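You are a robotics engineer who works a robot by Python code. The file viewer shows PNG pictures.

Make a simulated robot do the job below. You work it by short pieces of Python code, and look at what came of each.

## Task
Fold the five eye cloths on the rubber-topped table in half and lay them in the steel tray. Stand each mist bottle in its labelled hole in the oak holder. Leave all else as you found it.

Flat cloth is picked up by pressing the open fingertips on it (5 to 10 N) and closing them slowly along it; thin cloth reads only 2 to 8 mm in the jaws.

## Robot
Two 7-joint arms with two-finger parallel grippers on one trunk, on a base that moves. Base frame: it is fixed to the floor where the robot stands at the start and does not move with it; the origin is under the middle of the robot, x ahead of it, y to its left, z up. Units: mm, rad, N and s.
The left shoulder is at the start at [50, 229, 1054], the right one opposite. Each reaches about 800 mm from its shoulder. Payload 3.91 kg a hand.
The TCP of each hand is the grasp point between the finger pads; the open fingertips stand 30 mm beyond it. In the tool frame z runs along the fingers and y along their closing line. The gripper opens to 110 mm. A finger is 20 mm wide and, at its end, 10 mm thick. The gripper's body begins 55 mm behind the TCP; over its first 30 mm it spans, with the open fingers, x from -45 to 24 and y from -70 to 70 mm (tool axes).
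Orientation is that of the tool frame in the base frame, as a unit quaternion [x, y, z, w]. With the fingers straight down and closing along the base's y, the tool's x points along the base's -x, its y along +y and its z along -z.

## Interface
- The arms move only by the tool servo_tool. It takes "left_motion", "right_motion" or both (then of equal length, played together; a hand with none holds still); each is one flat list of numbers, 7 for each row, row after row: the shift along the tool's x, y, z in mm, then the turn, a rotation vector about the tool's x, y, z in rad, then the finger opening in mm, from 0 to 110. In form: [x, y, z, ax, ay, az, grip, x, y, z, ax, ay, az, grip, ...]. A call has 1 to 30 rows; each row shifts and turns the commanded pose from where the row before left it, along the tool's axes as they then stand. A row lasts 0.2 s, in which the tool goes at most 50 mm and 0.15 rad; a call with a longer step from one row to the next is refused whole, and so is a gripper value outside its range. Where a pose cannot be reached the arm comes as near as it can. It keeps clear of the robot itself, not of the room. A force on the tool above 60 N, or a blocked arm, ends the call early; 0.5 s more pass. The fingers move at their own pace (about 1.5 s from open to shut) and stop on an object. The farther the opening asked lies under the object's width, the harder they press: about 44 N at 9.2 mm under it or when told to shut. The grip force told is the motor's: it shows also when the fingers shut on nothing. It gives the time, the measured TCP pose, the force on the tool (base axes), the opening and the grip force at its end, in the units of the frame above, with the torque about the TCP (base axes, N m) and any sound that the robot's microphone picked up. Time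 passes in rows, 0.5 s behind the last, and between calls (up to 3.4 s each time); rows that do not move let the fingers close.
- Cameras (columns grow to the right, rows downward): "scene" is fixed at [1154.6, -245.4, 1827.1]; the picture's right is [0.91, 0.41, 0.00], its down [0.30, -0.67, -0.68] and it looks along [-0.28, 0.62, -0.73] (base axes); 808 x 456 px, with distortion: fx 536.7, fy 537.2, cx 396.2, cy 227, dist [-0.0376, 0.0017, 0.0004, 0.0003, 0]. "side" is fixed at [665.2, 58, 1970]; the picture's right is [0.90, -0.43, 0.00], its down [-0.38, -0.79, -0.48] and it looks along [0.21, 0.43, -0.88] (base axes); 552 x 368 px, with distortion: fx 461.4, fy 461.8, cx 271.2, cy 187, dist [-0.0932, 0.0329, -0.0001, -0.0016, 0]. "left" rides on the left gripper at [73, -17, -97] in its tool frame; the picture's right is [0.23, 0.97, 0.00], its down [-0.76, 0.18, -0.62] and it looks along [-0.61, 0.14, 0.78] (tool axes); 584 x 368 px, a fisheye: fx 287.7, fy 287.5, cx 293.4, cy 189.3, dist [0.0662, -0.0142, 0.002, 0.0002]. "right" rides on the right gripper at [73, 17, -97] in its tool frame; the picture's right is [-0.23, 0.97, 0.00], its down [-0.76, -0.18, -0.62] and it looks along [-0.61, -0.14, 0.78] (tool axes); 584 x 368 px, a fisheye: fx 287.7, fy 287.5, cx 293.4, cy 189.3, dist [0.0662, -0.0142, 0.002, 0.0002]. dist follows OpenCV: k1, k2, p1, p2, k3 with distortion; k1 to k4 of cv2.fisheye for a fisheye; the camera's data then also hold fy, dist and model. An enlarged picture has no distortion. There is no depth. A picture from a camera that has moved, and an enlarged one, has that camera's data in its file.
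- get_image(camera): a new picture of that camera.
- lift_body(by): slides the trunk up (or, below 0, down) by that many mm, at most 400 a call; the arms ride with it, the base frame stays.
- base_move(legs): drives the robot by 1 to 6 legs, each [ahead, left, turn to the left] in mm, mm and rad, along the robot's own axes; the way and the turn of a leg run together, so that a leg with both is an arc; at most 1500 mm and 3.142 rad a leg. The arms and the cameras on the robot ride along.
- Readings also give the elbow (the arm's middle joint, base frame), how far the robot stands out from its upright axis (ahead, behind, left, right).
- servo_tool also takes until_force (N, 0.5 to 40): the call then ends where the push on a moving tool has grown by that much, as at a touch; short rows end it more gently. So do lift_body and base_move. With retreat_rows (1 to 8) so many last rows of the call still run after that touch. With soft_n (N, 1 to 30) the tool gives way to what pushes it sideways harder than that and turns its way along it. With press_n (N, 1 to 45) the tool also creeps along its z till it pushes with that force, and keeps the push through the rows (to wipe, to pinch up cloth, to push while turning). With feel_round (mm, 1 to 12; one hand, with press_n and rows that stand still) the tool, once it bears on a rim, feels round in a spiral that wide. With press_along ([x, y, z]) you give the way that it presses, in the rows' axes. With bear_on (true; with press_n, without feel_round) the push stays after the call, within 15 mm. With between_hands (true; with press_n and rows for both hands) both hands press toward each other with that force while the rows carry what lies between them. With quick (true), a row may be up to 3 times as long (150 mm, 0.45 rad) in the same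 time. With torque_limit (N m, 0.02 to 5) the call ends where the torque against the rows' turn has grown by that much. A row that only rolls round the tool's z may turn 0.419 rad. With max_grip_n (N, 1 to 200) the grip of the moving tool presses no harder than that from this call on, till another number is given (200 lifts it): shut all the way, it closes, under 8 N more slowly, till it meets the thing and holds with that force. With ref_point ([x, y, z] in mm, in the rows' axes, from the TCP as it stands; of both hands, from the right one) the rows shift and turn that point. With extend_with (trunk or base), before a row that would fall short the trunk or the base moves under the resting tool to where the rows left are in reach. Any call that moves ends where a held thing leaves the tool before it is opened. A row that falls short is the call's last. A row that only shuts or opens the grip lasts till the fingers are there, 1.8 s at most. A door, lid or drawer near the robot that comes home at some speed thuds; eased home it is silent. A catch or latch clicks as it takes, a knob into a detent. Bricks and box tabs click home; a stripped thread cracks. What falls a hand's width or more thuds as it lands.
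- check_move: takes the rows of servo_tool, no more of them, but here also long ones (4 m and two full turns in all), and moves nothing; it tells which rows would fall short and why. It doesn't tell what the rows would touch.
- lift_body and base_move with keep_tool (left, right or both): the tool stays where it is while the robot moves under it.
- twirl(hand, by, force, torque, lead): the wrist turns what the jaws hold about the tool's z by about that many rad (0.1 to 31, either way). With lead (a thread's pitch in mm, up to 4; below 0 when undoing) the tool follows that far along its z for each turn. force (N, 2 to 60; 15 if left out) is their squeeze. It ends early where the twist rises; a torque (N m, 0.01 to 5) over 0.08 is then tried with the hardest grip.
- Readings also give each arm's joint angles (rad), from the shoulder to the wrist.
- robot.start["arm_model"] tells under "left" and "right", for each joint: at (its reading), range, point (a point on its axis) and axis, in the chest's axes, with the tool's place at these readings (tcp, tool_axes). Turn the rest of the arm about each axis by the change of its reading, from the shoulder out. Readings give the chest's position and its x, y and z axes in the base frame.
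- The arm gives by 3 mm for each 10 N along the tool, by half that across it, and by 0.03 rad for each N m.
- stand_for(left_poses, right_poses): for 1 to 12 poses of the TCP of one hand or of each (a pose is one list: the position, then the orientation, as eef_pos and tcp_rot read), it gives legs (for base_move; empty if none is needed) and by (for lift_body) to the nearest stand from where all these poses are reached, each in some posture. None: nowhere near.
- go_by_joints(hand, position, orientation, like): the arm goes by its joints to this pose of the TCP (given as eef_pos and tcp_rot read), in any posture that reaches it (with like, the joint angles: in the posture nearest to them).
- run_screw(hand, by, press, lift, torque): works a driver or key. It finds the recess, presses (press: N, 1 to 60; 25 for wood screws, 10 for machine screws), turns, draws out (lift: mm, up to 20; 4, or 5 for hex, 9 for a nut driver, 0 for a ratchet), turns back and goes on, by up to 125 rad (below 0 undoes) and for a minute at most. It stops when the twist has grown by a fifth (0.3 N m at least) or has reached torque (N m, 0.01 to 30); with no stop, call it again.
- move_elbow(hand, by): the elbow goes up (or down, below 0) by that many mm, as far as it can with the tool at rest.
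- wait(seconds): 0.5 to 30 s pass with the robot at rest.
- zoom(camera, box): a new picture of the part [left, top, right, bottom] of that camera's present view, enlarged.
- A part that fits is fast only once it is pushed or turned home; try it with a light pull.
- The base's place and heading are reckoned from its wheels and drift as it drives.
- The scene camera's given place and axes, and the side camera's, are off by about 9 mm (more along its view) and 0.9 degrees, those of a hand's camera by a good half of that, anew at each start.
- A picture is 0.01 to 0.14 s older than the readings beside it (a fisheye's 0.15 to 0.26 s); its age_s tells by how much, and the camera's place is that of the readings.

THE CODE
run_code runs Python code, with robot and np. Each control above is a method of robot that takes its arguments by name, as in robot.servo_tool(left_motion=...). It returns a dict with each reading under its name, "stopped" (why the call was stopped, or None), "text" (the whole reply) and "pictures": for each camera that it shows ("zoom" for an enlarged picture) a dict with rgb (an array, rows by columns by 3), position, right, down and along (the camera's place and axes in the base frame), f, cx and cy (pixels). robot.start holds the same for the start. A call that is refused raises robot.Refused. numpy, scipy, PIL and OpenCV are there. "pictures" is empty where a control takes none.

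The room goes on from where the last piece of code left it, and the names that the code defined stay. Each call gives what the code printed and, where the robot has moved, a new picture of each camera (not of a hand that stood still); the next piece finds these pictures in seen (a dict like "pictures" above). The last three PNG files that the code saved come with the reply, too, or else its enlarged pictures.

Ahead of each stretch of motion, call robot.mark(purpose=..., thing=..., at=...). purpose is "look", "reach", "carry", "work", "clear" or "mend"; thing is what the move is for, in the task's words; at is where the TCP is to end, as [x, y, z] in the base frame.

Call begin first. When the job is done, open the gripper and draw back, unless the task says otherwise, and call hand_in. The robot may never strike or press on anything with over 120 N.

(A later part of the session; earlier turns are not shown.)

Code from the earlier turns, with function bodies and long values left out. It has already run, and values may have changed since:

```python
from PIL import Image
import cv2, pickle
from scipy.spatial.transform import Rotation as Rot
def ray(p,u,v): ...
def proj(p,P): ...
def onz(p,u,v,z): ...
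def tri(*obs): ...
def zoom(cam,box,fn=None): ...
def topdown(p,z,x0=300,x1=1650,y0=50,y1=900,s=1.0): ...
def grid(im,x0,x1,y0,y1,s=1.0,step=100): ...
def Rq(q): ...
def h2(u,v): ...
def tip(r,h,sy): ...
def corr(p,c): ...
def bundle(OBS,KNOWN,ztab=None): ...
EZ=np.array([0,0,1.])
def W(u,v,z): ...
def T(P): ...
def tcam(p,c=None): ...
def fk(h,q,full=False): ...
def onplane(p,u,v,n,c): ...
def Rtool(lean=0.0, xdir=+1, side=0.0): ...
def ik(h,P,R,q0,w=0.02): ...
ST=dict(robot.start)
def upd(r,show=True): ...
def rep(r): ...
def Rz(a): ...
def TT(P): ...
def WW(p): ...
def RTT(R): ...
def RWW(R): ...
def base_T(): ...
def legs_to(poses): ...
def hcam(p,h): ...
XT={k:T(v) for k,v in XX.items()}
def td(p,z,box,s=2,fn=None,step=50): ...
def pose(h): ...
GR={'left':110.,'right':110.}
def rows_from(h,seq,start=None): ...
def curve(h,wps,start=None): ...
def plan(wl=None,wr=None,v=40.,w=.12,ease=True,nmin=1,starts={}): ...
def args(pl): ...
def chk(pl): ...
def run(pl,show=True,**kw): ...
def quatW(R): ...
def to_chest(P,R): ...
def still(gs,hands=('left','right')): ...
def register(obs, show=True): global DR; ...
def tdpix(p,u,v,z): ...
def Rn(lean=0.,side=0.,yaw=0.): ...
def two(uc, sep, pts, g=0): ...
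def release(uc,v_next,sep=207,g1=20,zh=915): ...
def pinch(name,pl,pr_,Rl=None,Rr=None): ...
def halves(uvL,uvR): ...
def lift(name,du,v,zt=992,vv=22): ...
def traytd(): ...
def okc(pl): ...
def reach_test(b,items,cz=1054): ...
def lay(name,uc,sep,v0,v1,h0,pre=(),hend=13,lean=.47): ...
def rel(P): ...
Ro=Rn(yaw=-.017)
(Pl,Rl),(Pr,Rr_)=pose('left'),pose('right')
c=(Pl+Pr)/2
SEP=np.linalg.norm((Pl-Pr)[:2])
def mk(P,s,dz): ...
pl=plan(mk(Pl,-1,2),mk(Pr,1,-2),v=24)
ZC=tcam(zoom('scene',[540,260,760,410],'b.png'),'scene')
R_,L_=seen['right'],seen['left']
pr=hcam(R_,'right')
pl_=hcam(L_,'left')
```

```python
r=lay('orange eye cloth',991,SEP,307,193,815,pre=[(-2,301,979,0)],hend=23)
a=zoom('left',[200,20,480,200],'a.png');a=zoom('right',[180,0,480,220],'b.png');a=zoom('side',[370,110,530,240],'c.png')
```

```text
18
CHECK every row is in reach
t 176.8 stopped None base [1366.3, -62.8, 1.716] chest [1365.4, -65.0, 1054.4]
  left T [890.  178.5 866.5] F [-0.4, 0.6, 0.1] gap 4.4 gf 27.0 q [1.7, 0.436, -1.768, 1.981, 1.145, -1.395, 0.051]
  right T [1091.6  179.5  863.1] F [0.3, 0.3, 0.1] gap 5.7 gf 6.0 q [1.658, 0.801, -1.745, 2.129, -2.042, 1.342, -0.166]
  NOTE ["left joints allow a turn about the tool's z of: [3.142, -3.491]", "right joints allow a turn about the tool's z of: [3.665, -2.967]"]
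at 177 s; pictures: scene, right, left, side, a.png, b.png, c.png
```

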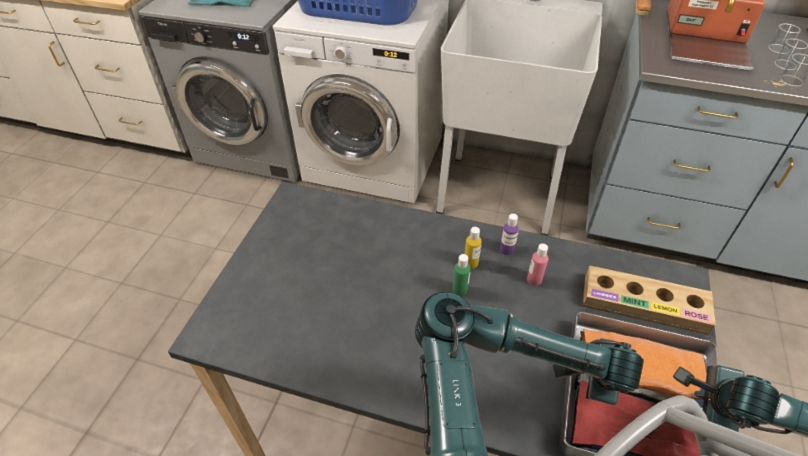

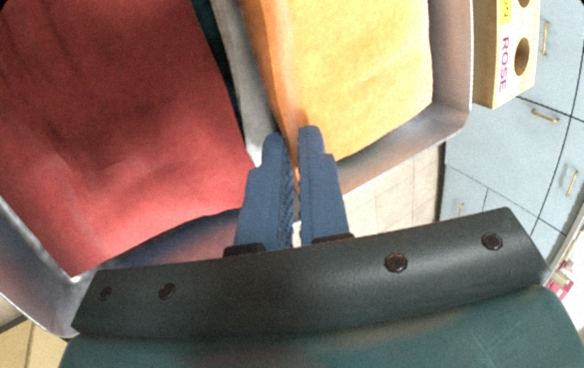

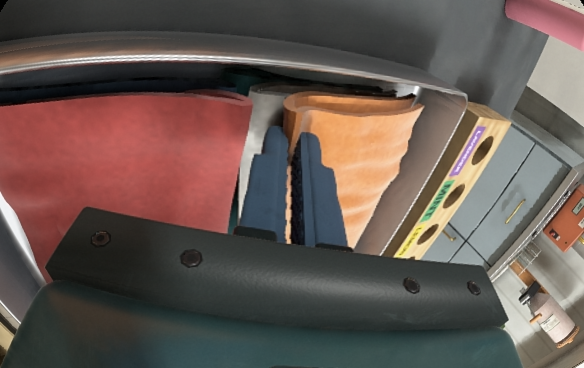

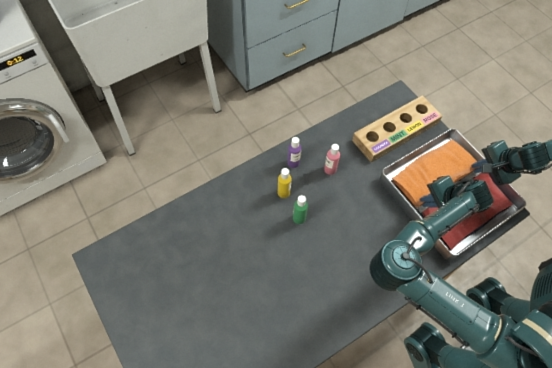

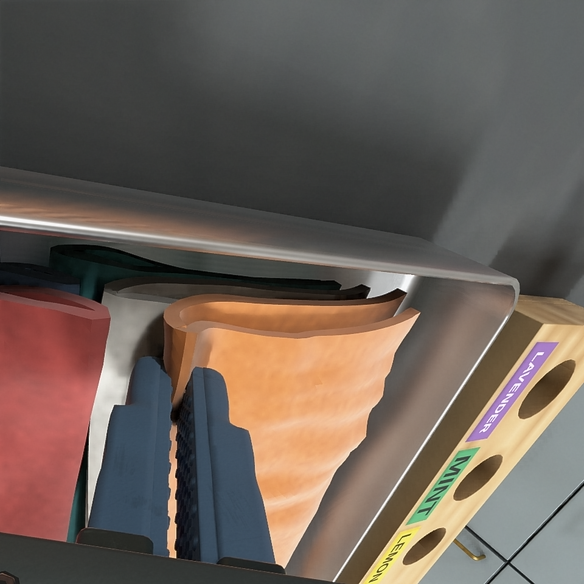

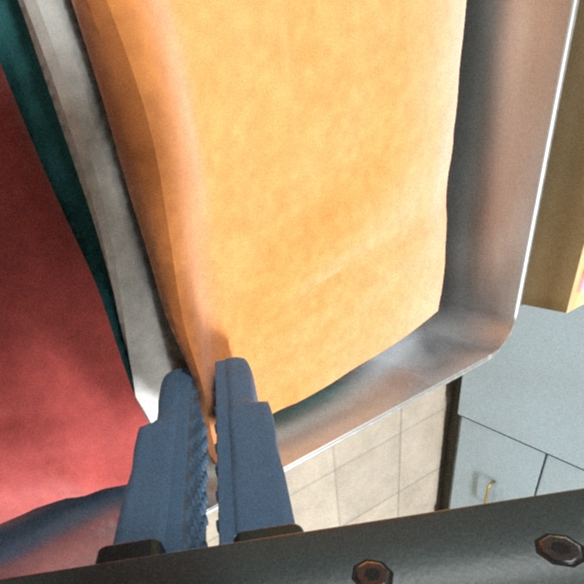

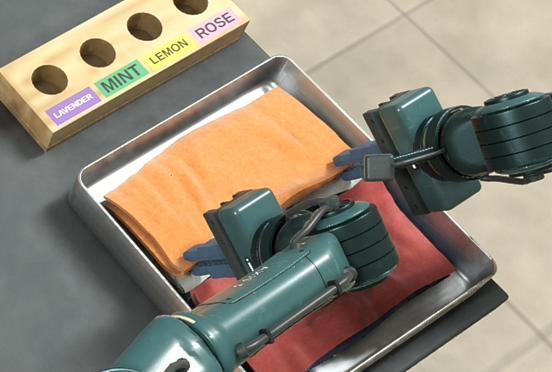

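```python
def Rb(az,phi=.61):
    d=np.array([-np.sin(az),np.cos(az),0]);z=d*np.sin(phi)-EZ*np.cos(phi);x=d*np.cos(phi)+EZ*np.sin(phi)
    return np.array([x,np.cross(z,x),z]).T
bN=np.array([620,-185,np.pi/2])
items=[]
for n,az in(('rose',.17),('mint',.45),('lemon',.42),('lav',.27)):
    items.append((n,None,(np.r_[XT['cap_'+n][:2],877],Rb(az))))
for n,az in(('rose',-.2),('lemon',-.1),('mint',-.1),('lav',0)):
    items.append(('h'+n,None,(np.r_[XT['hole_'+n][:2],880],Rb(az))));items.append(('h'+n+' up',None,(np.r_[XT['hole_'+n][:2],1000],Rb(az))))
qsave=list(ST['right_joint angles']);ST['right_joint angles']=[1.6,.3,-1.7,1.2,-1.5,1.0,1.0]
reach_test(bN,items);ST['right_joint angles']=qsave
b=base_T();off=np.r_[b[:2]-bN[:2],0]
pre=np.r_[XT['cap_rose'][:2],877]-110*Rb(.17)[:,2]
Ws={}
for h in('left','right'):
    P,R=pose(h);z=R[:,2];Ws[h]=[(P-z*28,R,22),(P-z*45+[0,0,35],R,36)];GR[h]=18
Ws['left'].append(([b[0]-330,b[1]+340,1000],Rn(),46))
Ws['right'].append((pre+off,Rb(.17),62))
pl=plan(Ws['left'],Ws['right'],v=30);pl={h:np.vstack([[0,0,0,0,0,0,18],pl[h]]) for h in pl};print(len(pl['left']))
if okc(pl):
    robot.mark(purpose='clear',thing='orange eye cloth',at=WW(pre+off).tolist())
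    r=run(pl)
a=zoom('scene',[540,300,760,456],'a.png');a=zoom('side',[370,110,530,270],'b.png')
```

```text
rose [([1.57, 0.56, -1.64, 1.53, -2.04, 1.1, 0.93], 0.0, 0.82)]
mint [([1.62, 0.27, -1.7, 1.63, -2.06, 1.11, 1.06], 0.0, 0.67)]
lemon [([1.58, 0.17, -1.65, 1.22, -1.94, 1.02, 0.76], 0.0, 0.57)]
lav [([1.56, 0.19, -1.62, 0.96, -1.88, 0.99, 0.6], 0.0, 0.59)]
hrose [([1.45, 1.05, -1.43, 1.22, -1.88, 1.01, 0.43], 0.0, 0.98)]
hrose up [([1.74, 1.02, -1.49, 1.16, -1.78, 1.23, 0.35], 0.0, 0.77)]
hlemon [([1.45, 1.03, -1.45, 1.36, -1.92, 1.03, 0.51], 0.0, 0.94)]
hlemon up [([1.74, 0.99, -1.5, 1.31, -1.79, 1.24, 0.43], 0.0, 0.77)]
hmint [([1.49, 0.95, -1.51, 1.47, -2.0, 1.08, 0.72], 0.0, 0.86)]
hmint up [([1.77, 0.92, -1.55, 1.41, -1.83, 1.26, 0.62], 0.0, 0.74)]
hlav [([1.51, 0.86, -1.54, 1.52, -2.02, 1.08, 0.77], 0.0, 0.85)]
hlav up [([1.78, 0.83, -1.57, 1.47, -1.81, 1.26, 0.67], 0.0, 0.75)]
17
CHECK every row is in reach
t 180.9 stopped None base [1366.3, -62.8, 1.716] chest [1365.5, -65.1, 1053.7]
  left T [ 607.7   63.4 1000.5] F [0.1, 0.2, 0.1] gap 46.6 gf 0.1 q [1.906, 1.332, -1.454, 2.11, 1.878, -1.904, -0.728]
  right T [1073.   277.5  967. ] F [0.2, 0.1, -0.2] gap 62.4 gf 0.2 q [1.688, 0.695, -1.503, 1.801, -1.953, 1.33, 0.977]
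  NOTE ["left joints allow a turn about the tool's z of: [2.269, -3.665]", "right joints allow a turn about the tool's z of: [2.094, -4.014]"]
at 181 s; pictures: scene, right, left, side, a.png, b.png
```

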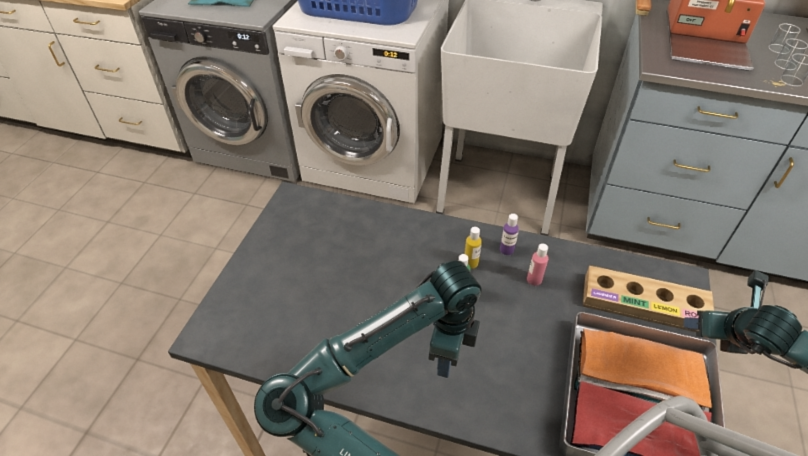

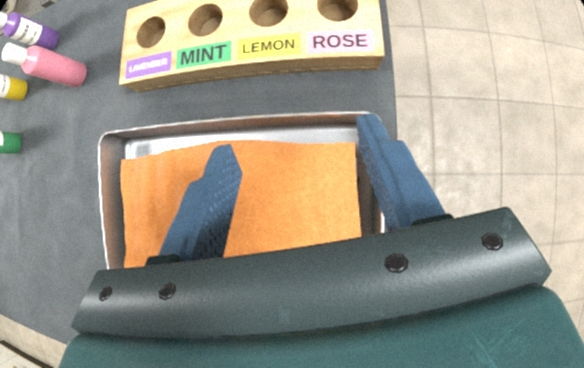

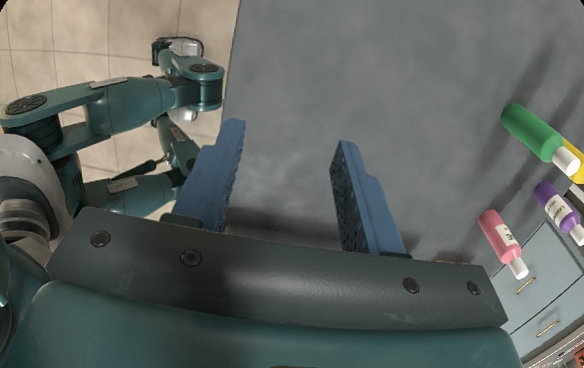

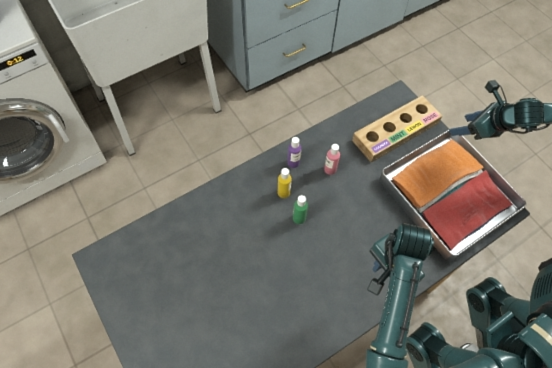

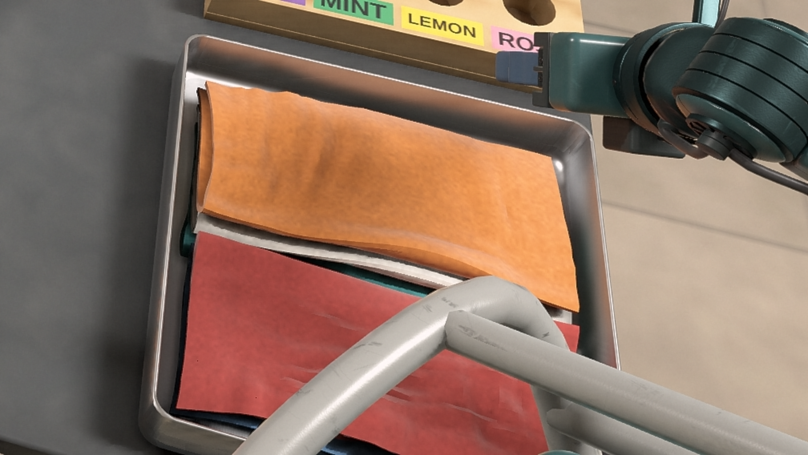

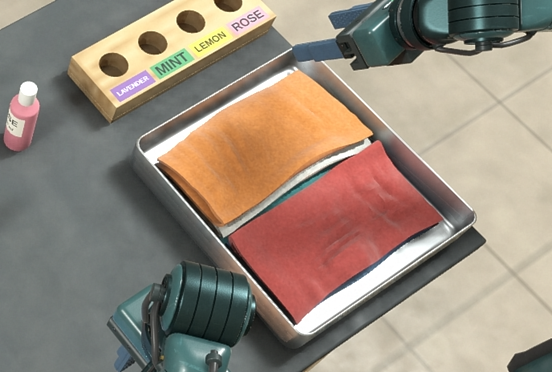

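```python
pr=hcam(seen['right'],'right');td(pr,836,(840,1160,360,500),3.5,'a.png',20)
L=legs_to([(625,-195,np.pi/2)]);print(L)
robot.mark(purpose='reach',thing='rose mist bottle',at=WW([744,431,877]).tolist())
r=upd(robot.base_move(legs=L));print(base_T(),r['stands out'])
```

```text
[[79.30183352230954, 312.893387611496, 0.005524263953308628]]
t 184.3 stopped None base [1051.1, -34.6, 1.728] chest [1044.9, -36.2, 1053.8]
  left T [ 293.1  138.4 1000.6] F [-0.1, 0.3, -0.1] gap 46.6 gf 0.1 q [1.906, 1.328, -1.454, 2.11, 1.876, -1.904, -0.726]
  right T [756.1 355.5 966.7] F [0.2, -0.1, 0.0] gap 62.4 gf 0.0 q [1.688, 0.693, -1.504, 1.799, -1.955, 1.33, 0.977]
[ 630.3 -200.     1.6] [590.0, 300.0, 590.0, 470.0]
at 184 s; pictures: scene, right, left, side, a.png
```

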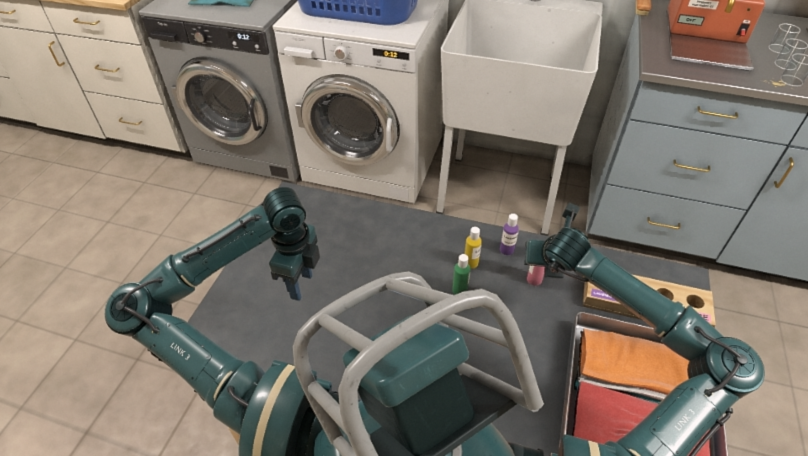

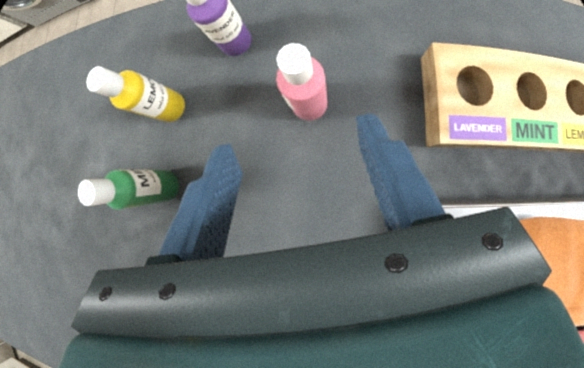

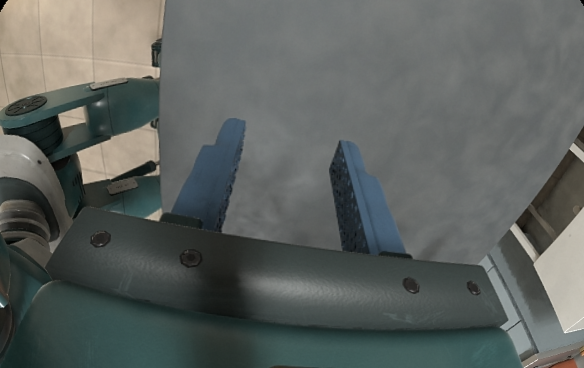

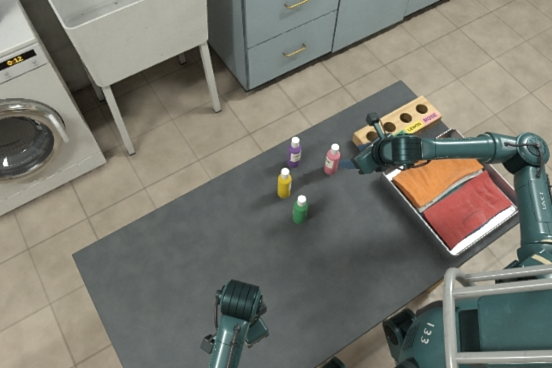

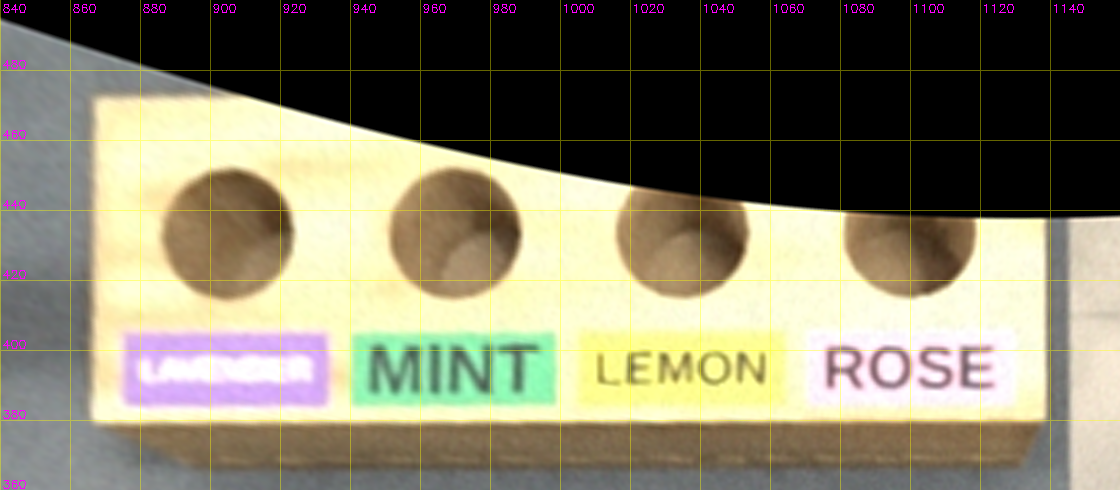

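```python
R_=seen['right'];pr=hcam(R_,'right')
for k,uv in dict(cap_rose=(293,57),cap_lemon=(96,79),cap_mint=(86,193)).items(): print(k,[onz(pr,*uv,z) for z in(917,)],XT[k])
for k,uv in dict(hole_lav=(475,85),hole_mint=(532,91)).items(): print(k,onz(pr,*uv,833),XT[k])
ZR=hcam(zoom('right',[240,20,370,140]),'right')
a=td(ZR,917,(715,785,395,465),7,None,10);b_=td(ZR,799,(700,790,395,485),490/90,None,10)
Image.fromarray(np.hstack([a[:488],b_[:488]])).save('a.png')
td(pr,833,(840,1060,360,500),3.5,'b.png',20);print(pr['position'])
```

```text
cap_rose [array([750.6, 426.5, 917. ])] [744.5 431.  919.2]
cap_lemon [array([596.9, 432.6, 917. ])] [587.3 439.6 919.3]
cap_mint [array([586.9, 344.2, 917. ])] [578.9 350.  919.2]
hole_lav [907.5 435.7 833. ] [903.4 439.3 835.8]
hole_mint [973.8 435.5 833. ] [969.6 439.8 835.8]
[ 772.6  358.4 1084.3]
at 184 s; pictures: a.png, b.png
```

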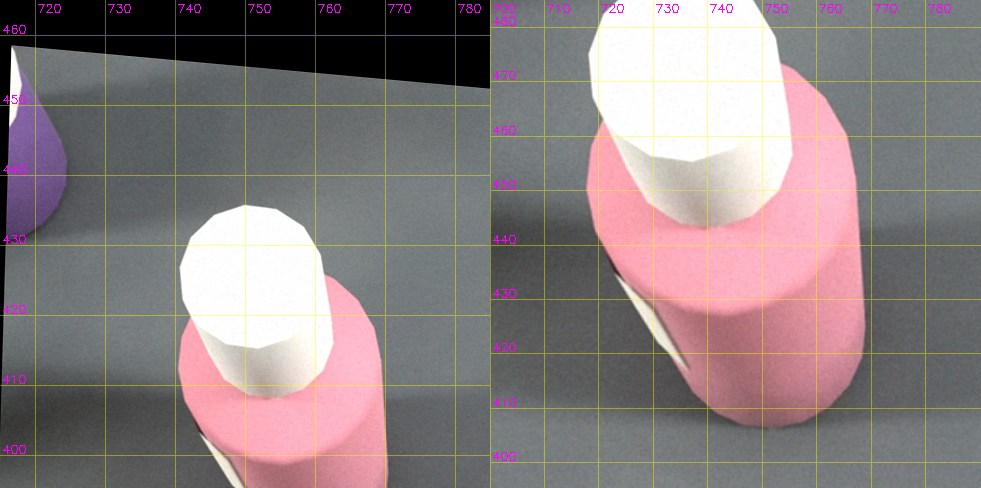

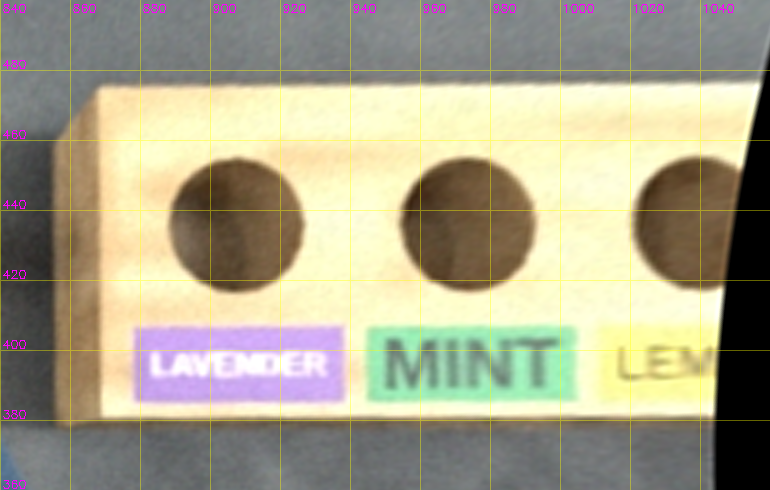

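```python
def grasp(name,xy,az,via=(),z=875):
    R=Rb(az);G=np.r_[xy,z]
    pl=plan(wr=list(via)+[(G-55*R[:,2],R,62),(G,R,62)],v=24)
    if not okc(pl): return None
    robot.mark(purpose='reach',thing=name,at=WW(G).tolist())
    r=run(pl)
    if r['stopped']: return r
    return run(still([0,0],('right',)),max_grip_n=15)
r=grasp('rose mist bottle',(751.3,424.5),.17)
```

```text
CHECK every row is in reach
t 185.9 stopped None base [1050.9, -34.6, 1.728] chest [1044.4, -36.2, 1053.8]
  left T [ 292.7  138.5 1000.5] F [0.1, -0.1, -0.2] gap 46.6 gf 0.1 q [1.906, 1.328, -1.454, 2.11, 1.876, -1.904, -0.726]
  right T [751.  424.4 874.8] F [0.4, -0.1, 0.2] gap 62.4 gf 0.0 q [1.517, 0.562, -1.567, 1.497, -2.079, 1.122, 0.885]
  NOTE ["right joints allow a turn about the tool's z of: [2.618, -4.014]"]
t 188.3 stopped None base [1050.9, -34.6, 1.728] chest [1044.4, -36.2, 1053.8]
  left T [ 292.6  138.5 1000.5] F [-0.1, 0.0, -0.2] gap 46.6 gf 0.0 q [1.906, 1.328, -1.454, 2.11, 1.876, -1.904, -0.726]
  right T [750.7 424.1 875.3] F [0.2, -0.1, 0.0] gap 34.6 gf 12.7 q [1.517, 0.562, -1.564, 1.497, -2.079, 1.124, 0.885]
  NOTE ["right joints allow a turn about the tool's z of: [2.618, -4.014]"]
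at 188 s; pictures: scene, right, side
```

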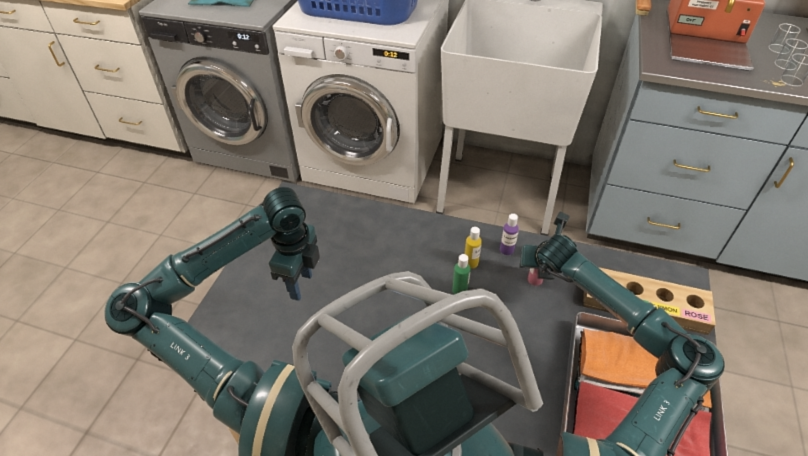

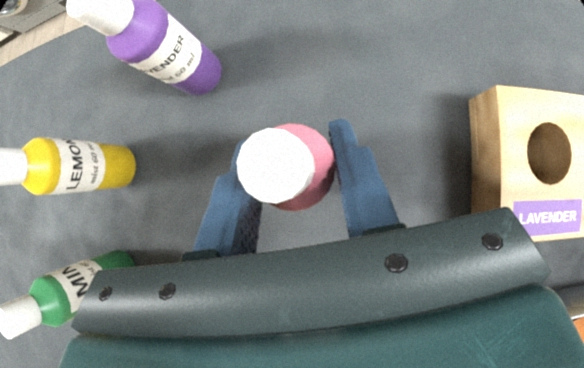

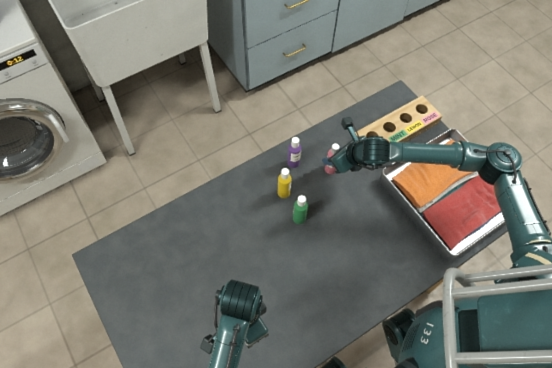

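```python
def fitcircle(P):
    P=np.array(P)[:,:2];A=np.c_[2*P,np.ones(len(P))];s=np.linalg.lstsq(A,(P**2).sum(1),rcond=None)[0];c=s[:2];r=np.sqrt(s[2]+c@c);return c,r,np.abs(np.linalg.norm(P-c,axis=1)-r)
def rfit(P,tol=.6,rr=None):
    P=np.array(P)[:,:2];rng=np.random.default_rng(0);best=None
    for _ in range(400):
        c,r,_e=fitcircle(P[rng.choice(len(P),3,replace=False)])
        if rr and not(rr[0]<r<rr[1]): continue
        inl=np.abs(np.linalg.norm(P-c,axis=1)-r)<tol
        if best is None or inl.sum()>best.sum(): best=inl
    c,r,e=fitcircle(P[best]);return c,round(float(r),2),round(float(best.mean()),2)
def held(fn='a.png'):
    z=hcam(zoom('right',[215,95,365,245]),'right');P,R=pose('right')
    zc=P[2]+CAPH;box=(P[0]-30,P[0]+30,P[1]-30,P[1]+30);s=8
    im=topdown(z,zc,*box,s=s);m=(im.min(2)>195).astype(np.uint8)
    m=cv2.morphologyEx(m,cv2.MORPH_OPEN,np.ones((5,5),np.uint8))
    cs=max(cv2.findContours(m,cv2.RETR_EXTERNAL,cv2.CHAIN_APPROX_NONE)[0],key=cv2.contourArea)[:,0]
    pts=np.c_[box[0]+cs[:,0]/s,box[3]-cs[:,1]/s];c,r,fr=rfit(pts,.35,(9,11.5))
    im=im.copy();cv2.circle(im,(int((c[0]-box[0])*s),int((box[3]-c[1])*s)),int(r*s),(255,0,0),1);cv2.drawMarker(im,(240,240),(0,0,255))
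    im2=grid(topdown(z,P[2]+8,*box,s=s),-30,30,-30,30,s=s,step=10)
    Image.fromarray(np.hstack([im,im2])).save(fn)
    print('cap rel TCP',c-P[:2],'r',r,fr,'in tool',R.T@(np.r_[c,zc]-P));return R.T@(np.r_[c,zc]-P)
CAPH=917-875.3
capT=held()
pr=hcam(seen['right'],'right')
td(pr,799,(550,720,320,540),3.5,'b.png',10);print(onz(pr,549,153,833))
```

```text
cap rel TCP [0.6 3.9] r 9.83 0.9 in tool [ 27.1   1.3 -31.9]
[906.4 436.3 833. ]
at 188 s; pictures: a.png, b.png
```

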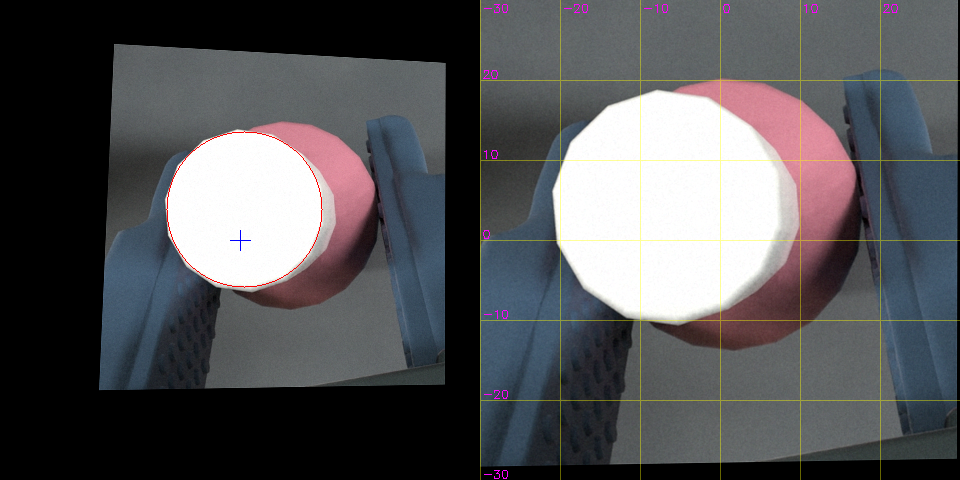

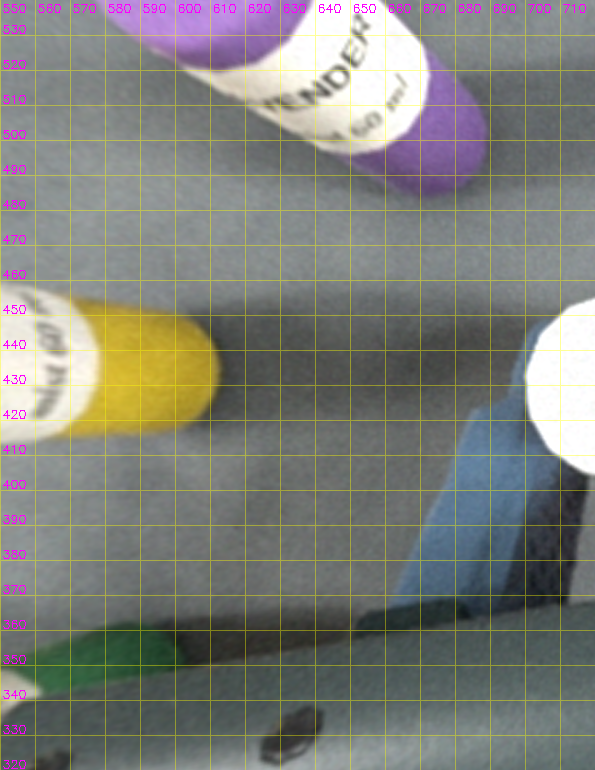

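```python
def tcp_for(hole,az,off,z):
    d=np.array([-np.sin(az),np.cos(az)]);l=np.array([np.cos(az),np.sin(az)])
    return np.r_[np.array(hole)-off[0]*d-off[1]*l,z]
P,R=pose('right');OFF=(3.4,.6);AZ=-.2
G=tcp_for((1105.5,436.8),AZ,OFF,922)
pl=plan(wr=[(P+[3,0,45],R,0),(P+[50,0,75],Rb(.12),0),(G+[-70,0,28],Rb(-.14),0),(G+[-6,0,12],Rb(AZ),0),(G,Rb(AZ),0)],v=30)
if okc(pl):
    robot.mark(purpose='carry',thing='rose mist bottle',at=WW([G[0],G[1],881]).tolist())
    r=run(pl)
capT2=held()
a=zoom('side',[360,70,460,160],'c.png');SD=tcam(a,'side')
```

```text
CHECK every row is in reach
t 191.7 stopped None base [1050.9, -34.6, 1.728] chest [1044.4, -36.2, 1053.7]
  left T [ 292.7  138.5 1000.5] F [0.0, -0.1, 0.1] gap 46.6 gf 0.0 q [1.902, 1.328, -1.45, 2.11, 1.876, -1.906, -0.724]
  right T [1104.3  435.   921.6] F [0.3, -0.1, -0.7] gap 34.4 gf 11.9 q [1.593, 1.021, -1.524, 1.159, -1.805, 1.07, 0.389]
  NOTE ["right joints allow a turn about the tool's z of: [2.618, -3.316]"]
cap rel TCP [2.  3.3] r 9.9 0.86 in tool [ 26.7   1.3 -32.3]
at 192 s; pictures: scene, right, side, a.png, c.png
```

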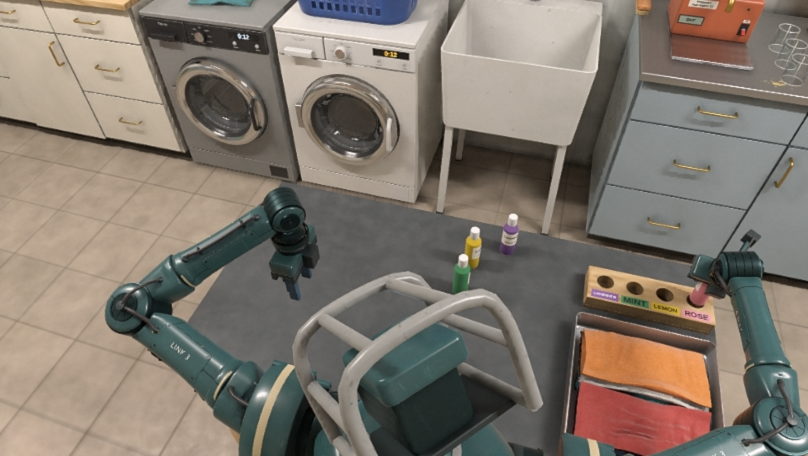

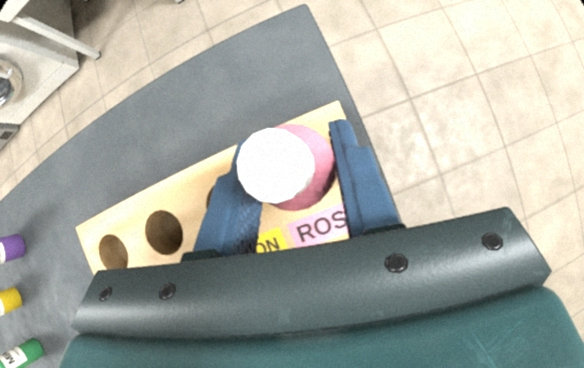

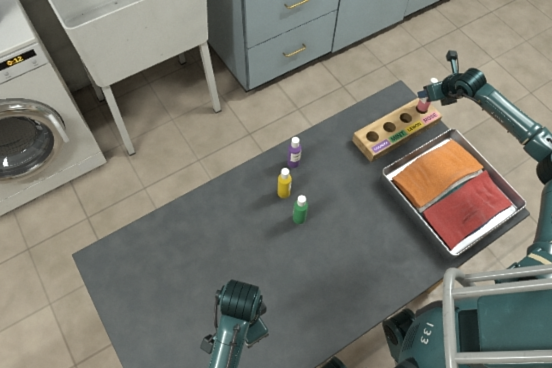

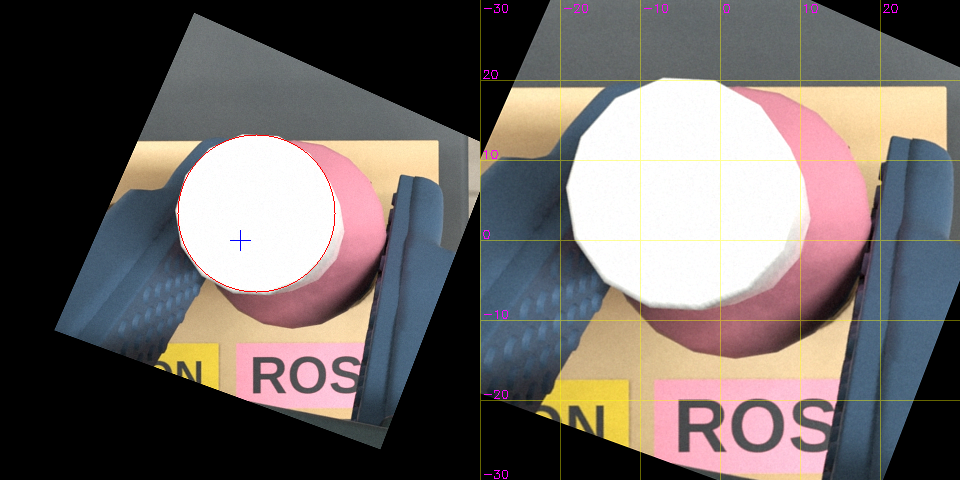

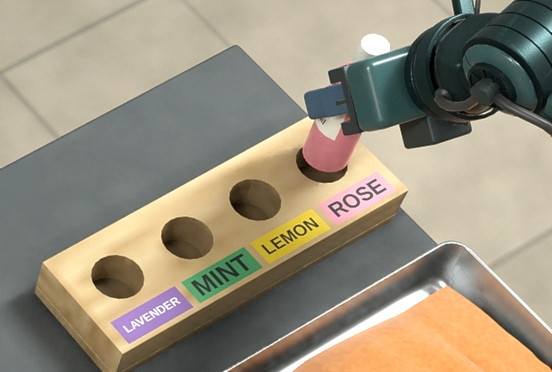

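```python
def align(hole,box_scene,box_side):
    P,R=pose('right')
    z=hcam(zoom('right',[60,70,380,290]),'right')
    a=td(z,833,(hole[0]-150,hole[0]+60,370,490),5,'a.png',10)
    out=[]
    for cam,box in(('scene',box_scene),('side',box_side)):
        p=tcam(zoom(cam,box),cam);out.append(p)
    h=min(o['rgb'].shape[0] for o in out)
    Image.fromarray(np.hstack([o['rgb'][:h] for o in out])).save('b.png');return out
SA,SB=align((1105,437),[640,265,774,340],[380,80,472,142])
print(pose('right')[0],Rot.from_matrix(pose('right')[1]@Rb(AZ).T).as_rotvec()*1000)
```

```text
[1104.3  435.   921.6] [-6.5  2.1 -0.8]
at 192 s; pictures: a.png, b.png
```

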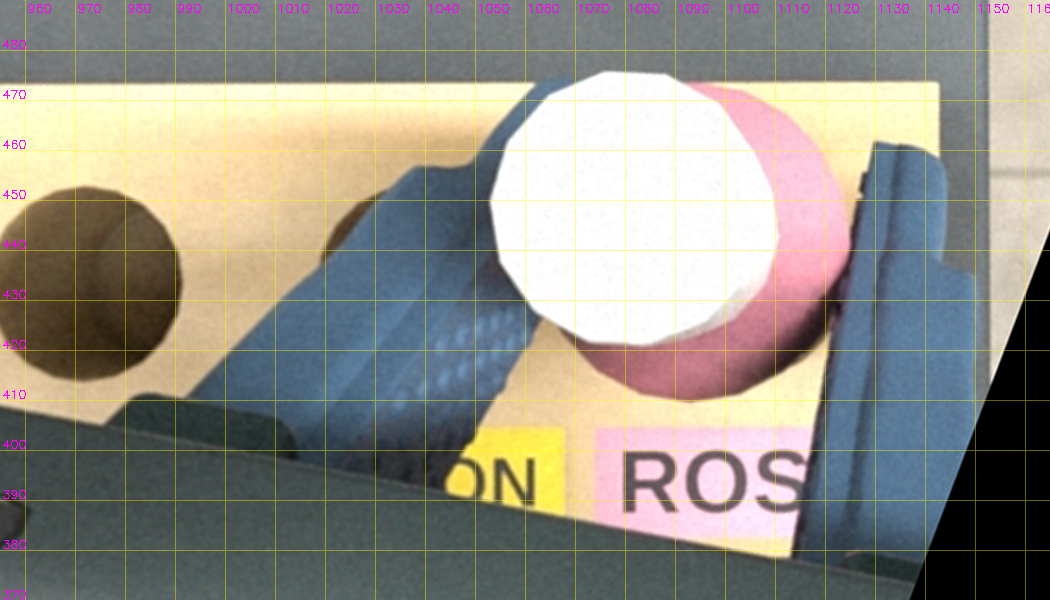

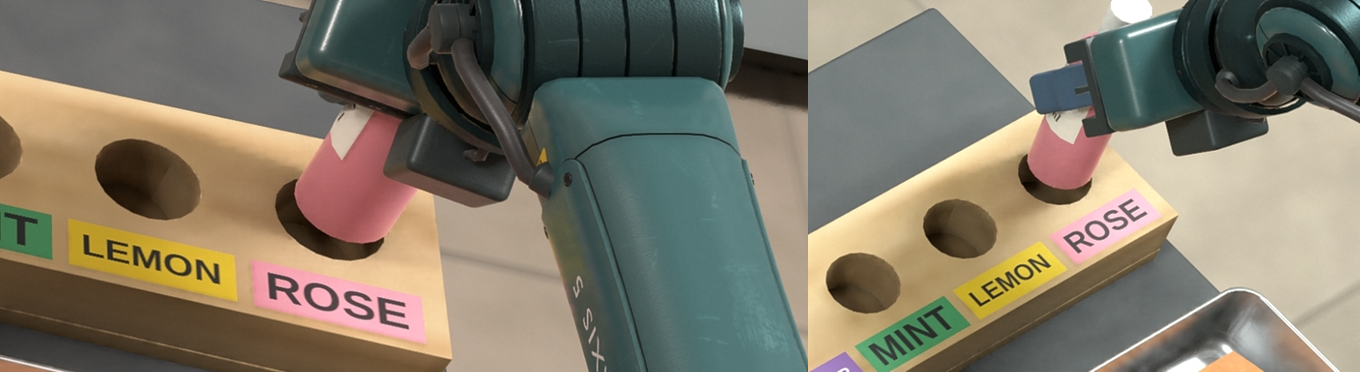

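```python
def circ_px(p,c,r,z): 
    t=np.linspace(0,2*np.pi,60);return proj(p,np.c_[c[0]+r*np.cos(t),c[1]+r*np.sin(t),np.full(60,z)])
Hh,e=tri((SA,330,220),(SB,247,178));Bb,e2=tri((SA,344,206),(SB,253,163));print(Hh,e,Bb,e2,Bb-Hh)
def overlay(ps,items,crops,fn='a.png'):
    ims=[]
    for p,(x0,y0,w) in zip(ps,crops):
        k=600/w;im=cv2.resize(p['rgb'][y0:y0+w,x0:x0+w],(600,600),interpolation=cv2.INTER_CUBIC)
        for c,r,z,col in items:
            q=(circ_px(p,c,r,z)-[x0,y0]+.5)*k
            for a in q[::1]: cv2.circle(im,(int(a[0]),int(a[1])),1,col,-1)
        ims.append(im)
    Image.fromarray(np.hstack(ims)).save(fn)
overlay((SA,SB),[(Hh,19.1,Hh[2],(0,255,0)),(Bb,17,Bb[2],(0,0,255))],[(250,110,170),(190,100,120)])
```

```text
[1102.1  438.8  834.8] [0.4, 0.4] [1104.6  440.8  843. ] [0.1, 0.1] [2.5 1.9 8.2]
at 192 s; pictures: a.png
```

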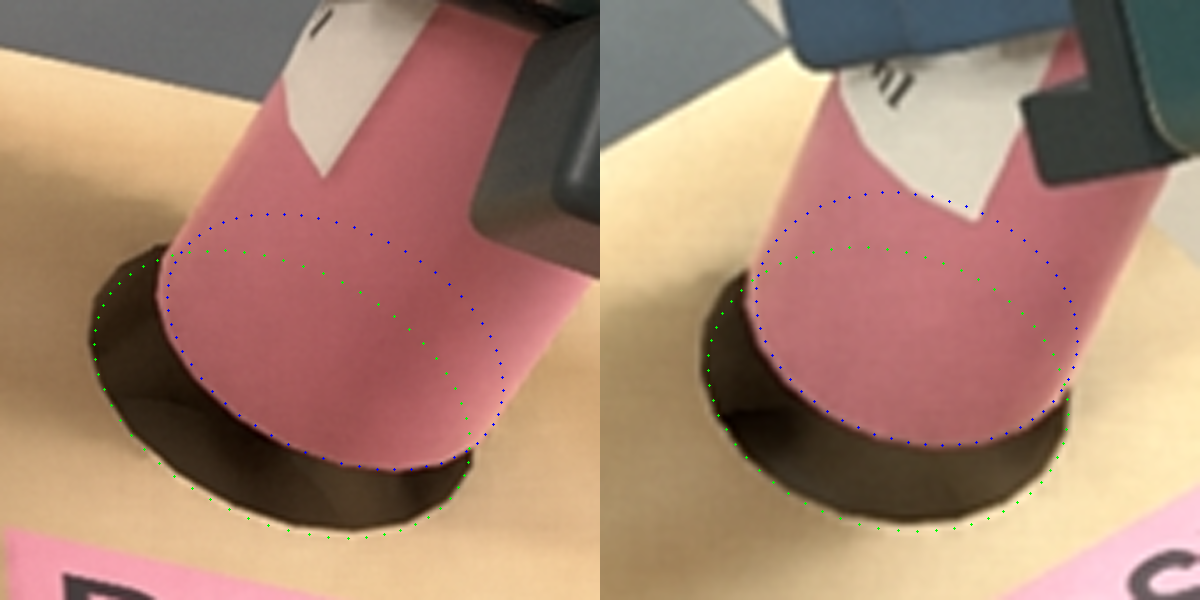

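```python
def unwrap(p,H,s=10,w=32,n0=-28,n1=50):
    o=np.array(p['position']);d=H[:2]-o[:2];rg=np.linalg.norm(d);a0=np.arctan2(d[1],d[0])
    xs=np.arange(-w,w,1/s);rs=np.arange(n1,n0,-1/s);X,Rr=np.meshgrid(xs,rs);A=a0-X/rg
    P=np.stack([o[0]+(rg+Rr)*np.cos(A),o[1]+(rg+Rr)*np.sin(A),np.full(X.shape,H[2])],-1).reshape(-1,3)
    c=(P-o)@np.array([p['right'],p['down'],p['along']]).T
    u=(c[:,0]/c[:,2]*p['f']+p['cx']).reshape(X.shape).astype(np.float32);v=(c[:,1]/c[:,2]*p['f']+p['cy']).reshape(X.shape).astype(np.float32)
    im=cv2.remap(p['rgb'],u,v,cv2.INTER_CUBIC);ov=im.copy()
    for x in range(-30,31,5): cv2.line(ov,(int((x+w)*s),0),(int((x+w)*s),im.shape[0]),(0,255,255),1)
    for y in range(-25,50,5): cv2.line(ov,(0,int((n1-y)*s)),(im.shape[1],int((n1-y)*s)),(0,255,255),1)
    im=cv2.addWeighted(im,.7,ov,.3,0)
    for x in range(-30,31,10): cv2.putText(im,str(x),(int((x+w)*s)+2,12),0,.45,(0,0,255),1)
    for y in range(-20,50,10): cv2.putText(im,str(y),(2,int((n1-y)*s)-2),0,.45,(0,0,255),1)
    return im,np.array([np.sin(a0),-np.cos(a0)]),rg/(o[2]-H[2])
def unwrap2(ps,H,fn='a.png'):
    o=[unwrap(p,H) for p in ps];Image.fromarray(np.hstack([x[0] for x in o])).save(fn)
    print([(x[1].round(3).tolist(),round(x[2],3)) for x in o]);return np.array([x[1] for x in o])
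LAT=unwrap2((SA,SB),XT['hole_rose'])
```

```text
[([0.897, -0.441], np.float64(0.962)), ([0.494, -0.87], np.float64(0.896))]
at 192 s; pictures: a.png
```

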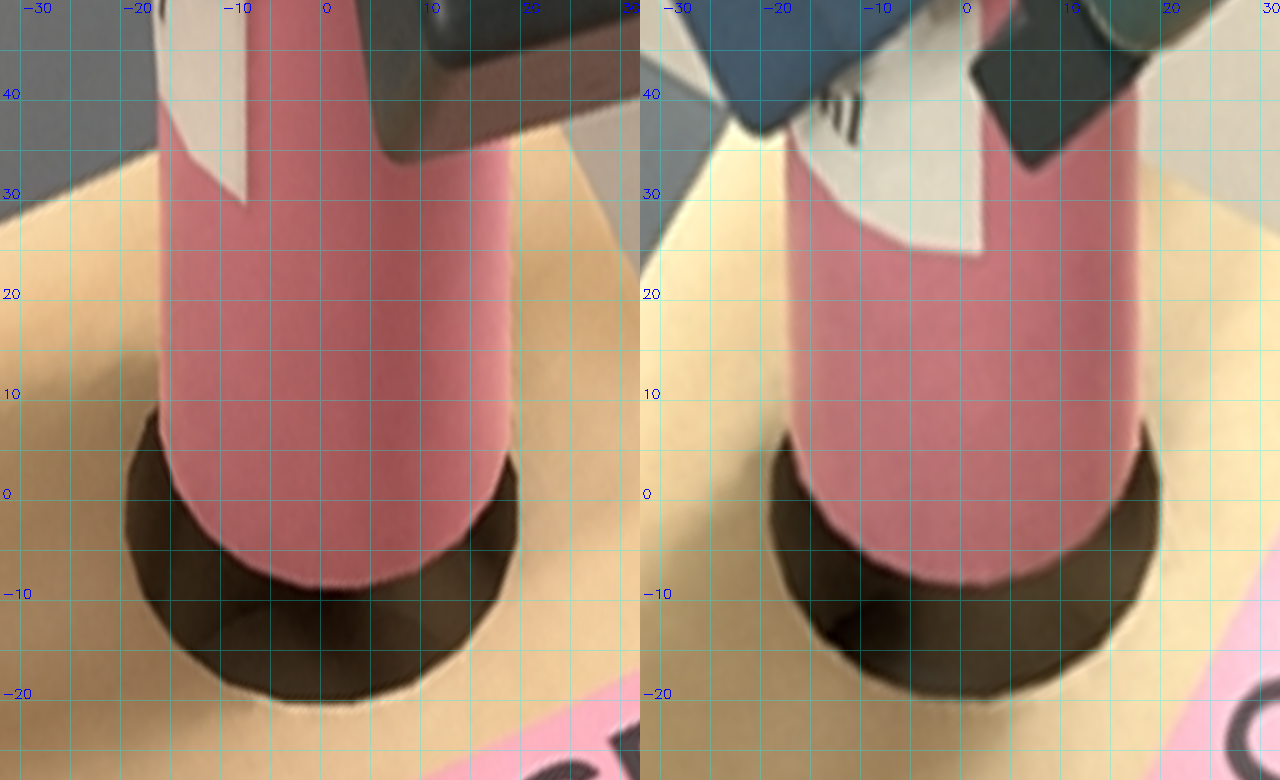

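```python
def insert(name,du,dv,depth=47):
    P,R=pose('right');Rt=Rb(AZ);Q=P+[du,dv,0]
    seq=[(P+[du*.6,dv*.6,-1.5],Rt,0),(Q+[0,0,-4],Rt,0)]+[(Q+[0,0,-d],Rt,0) for d in np.linspace(8,depth,int((depth-8)/4)+1)]
    pl={'right':np.array(rows_from('right',seq)).reshape(-1,7)}
    robot.mark(purpose='carry',thing=name,at=WW(Q+[0,0,-40]).tolist())
    r=run(pl,until_force=3);print('went',pose('right')[0]-P);return r
r=insert('rose mist bottle',-1.9,-1.8)
SA,SB=align((1105,437),[640,265,774,340],[380,80,472,142])
```

```text
t 194.5 stopped stopped in row 11 (right hand): the force on the tool changed by as much as was asked; the commanded pose now lies on the row's line, as far along as the tool got base [1050.8, -34.6, 1.728] chest [1044.1, -36.4, 1053.7]
  left T [ 292.8  138.7 1000.5] F [0.1, -0.2, 0.2] gap 46.6 gf 0.0 q [1.902, 1.328, -1.45, 2.11, 1.876, -1.906, -0.724]
  right T [1101.6  433.7  885.6] F [0.4, 0.1, 0.7] gap 34.4 gf 12.7 q [1.524, 1.03, -1.534, 1.182, -1.831, 0.991, 0.426]
  NOTE ["right joints allow a turn about the tool's z of: [2.618, -3.316]", "stopped in row 11 (right hand): the force on the tool changed by as much as was asked; the commanded pose now lies on the row's line, as far along as the tool got"]
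went [ -2.7  -1.3 -36. ]
at 194 s; pictures: scene, right, side, a.png, b.png
```

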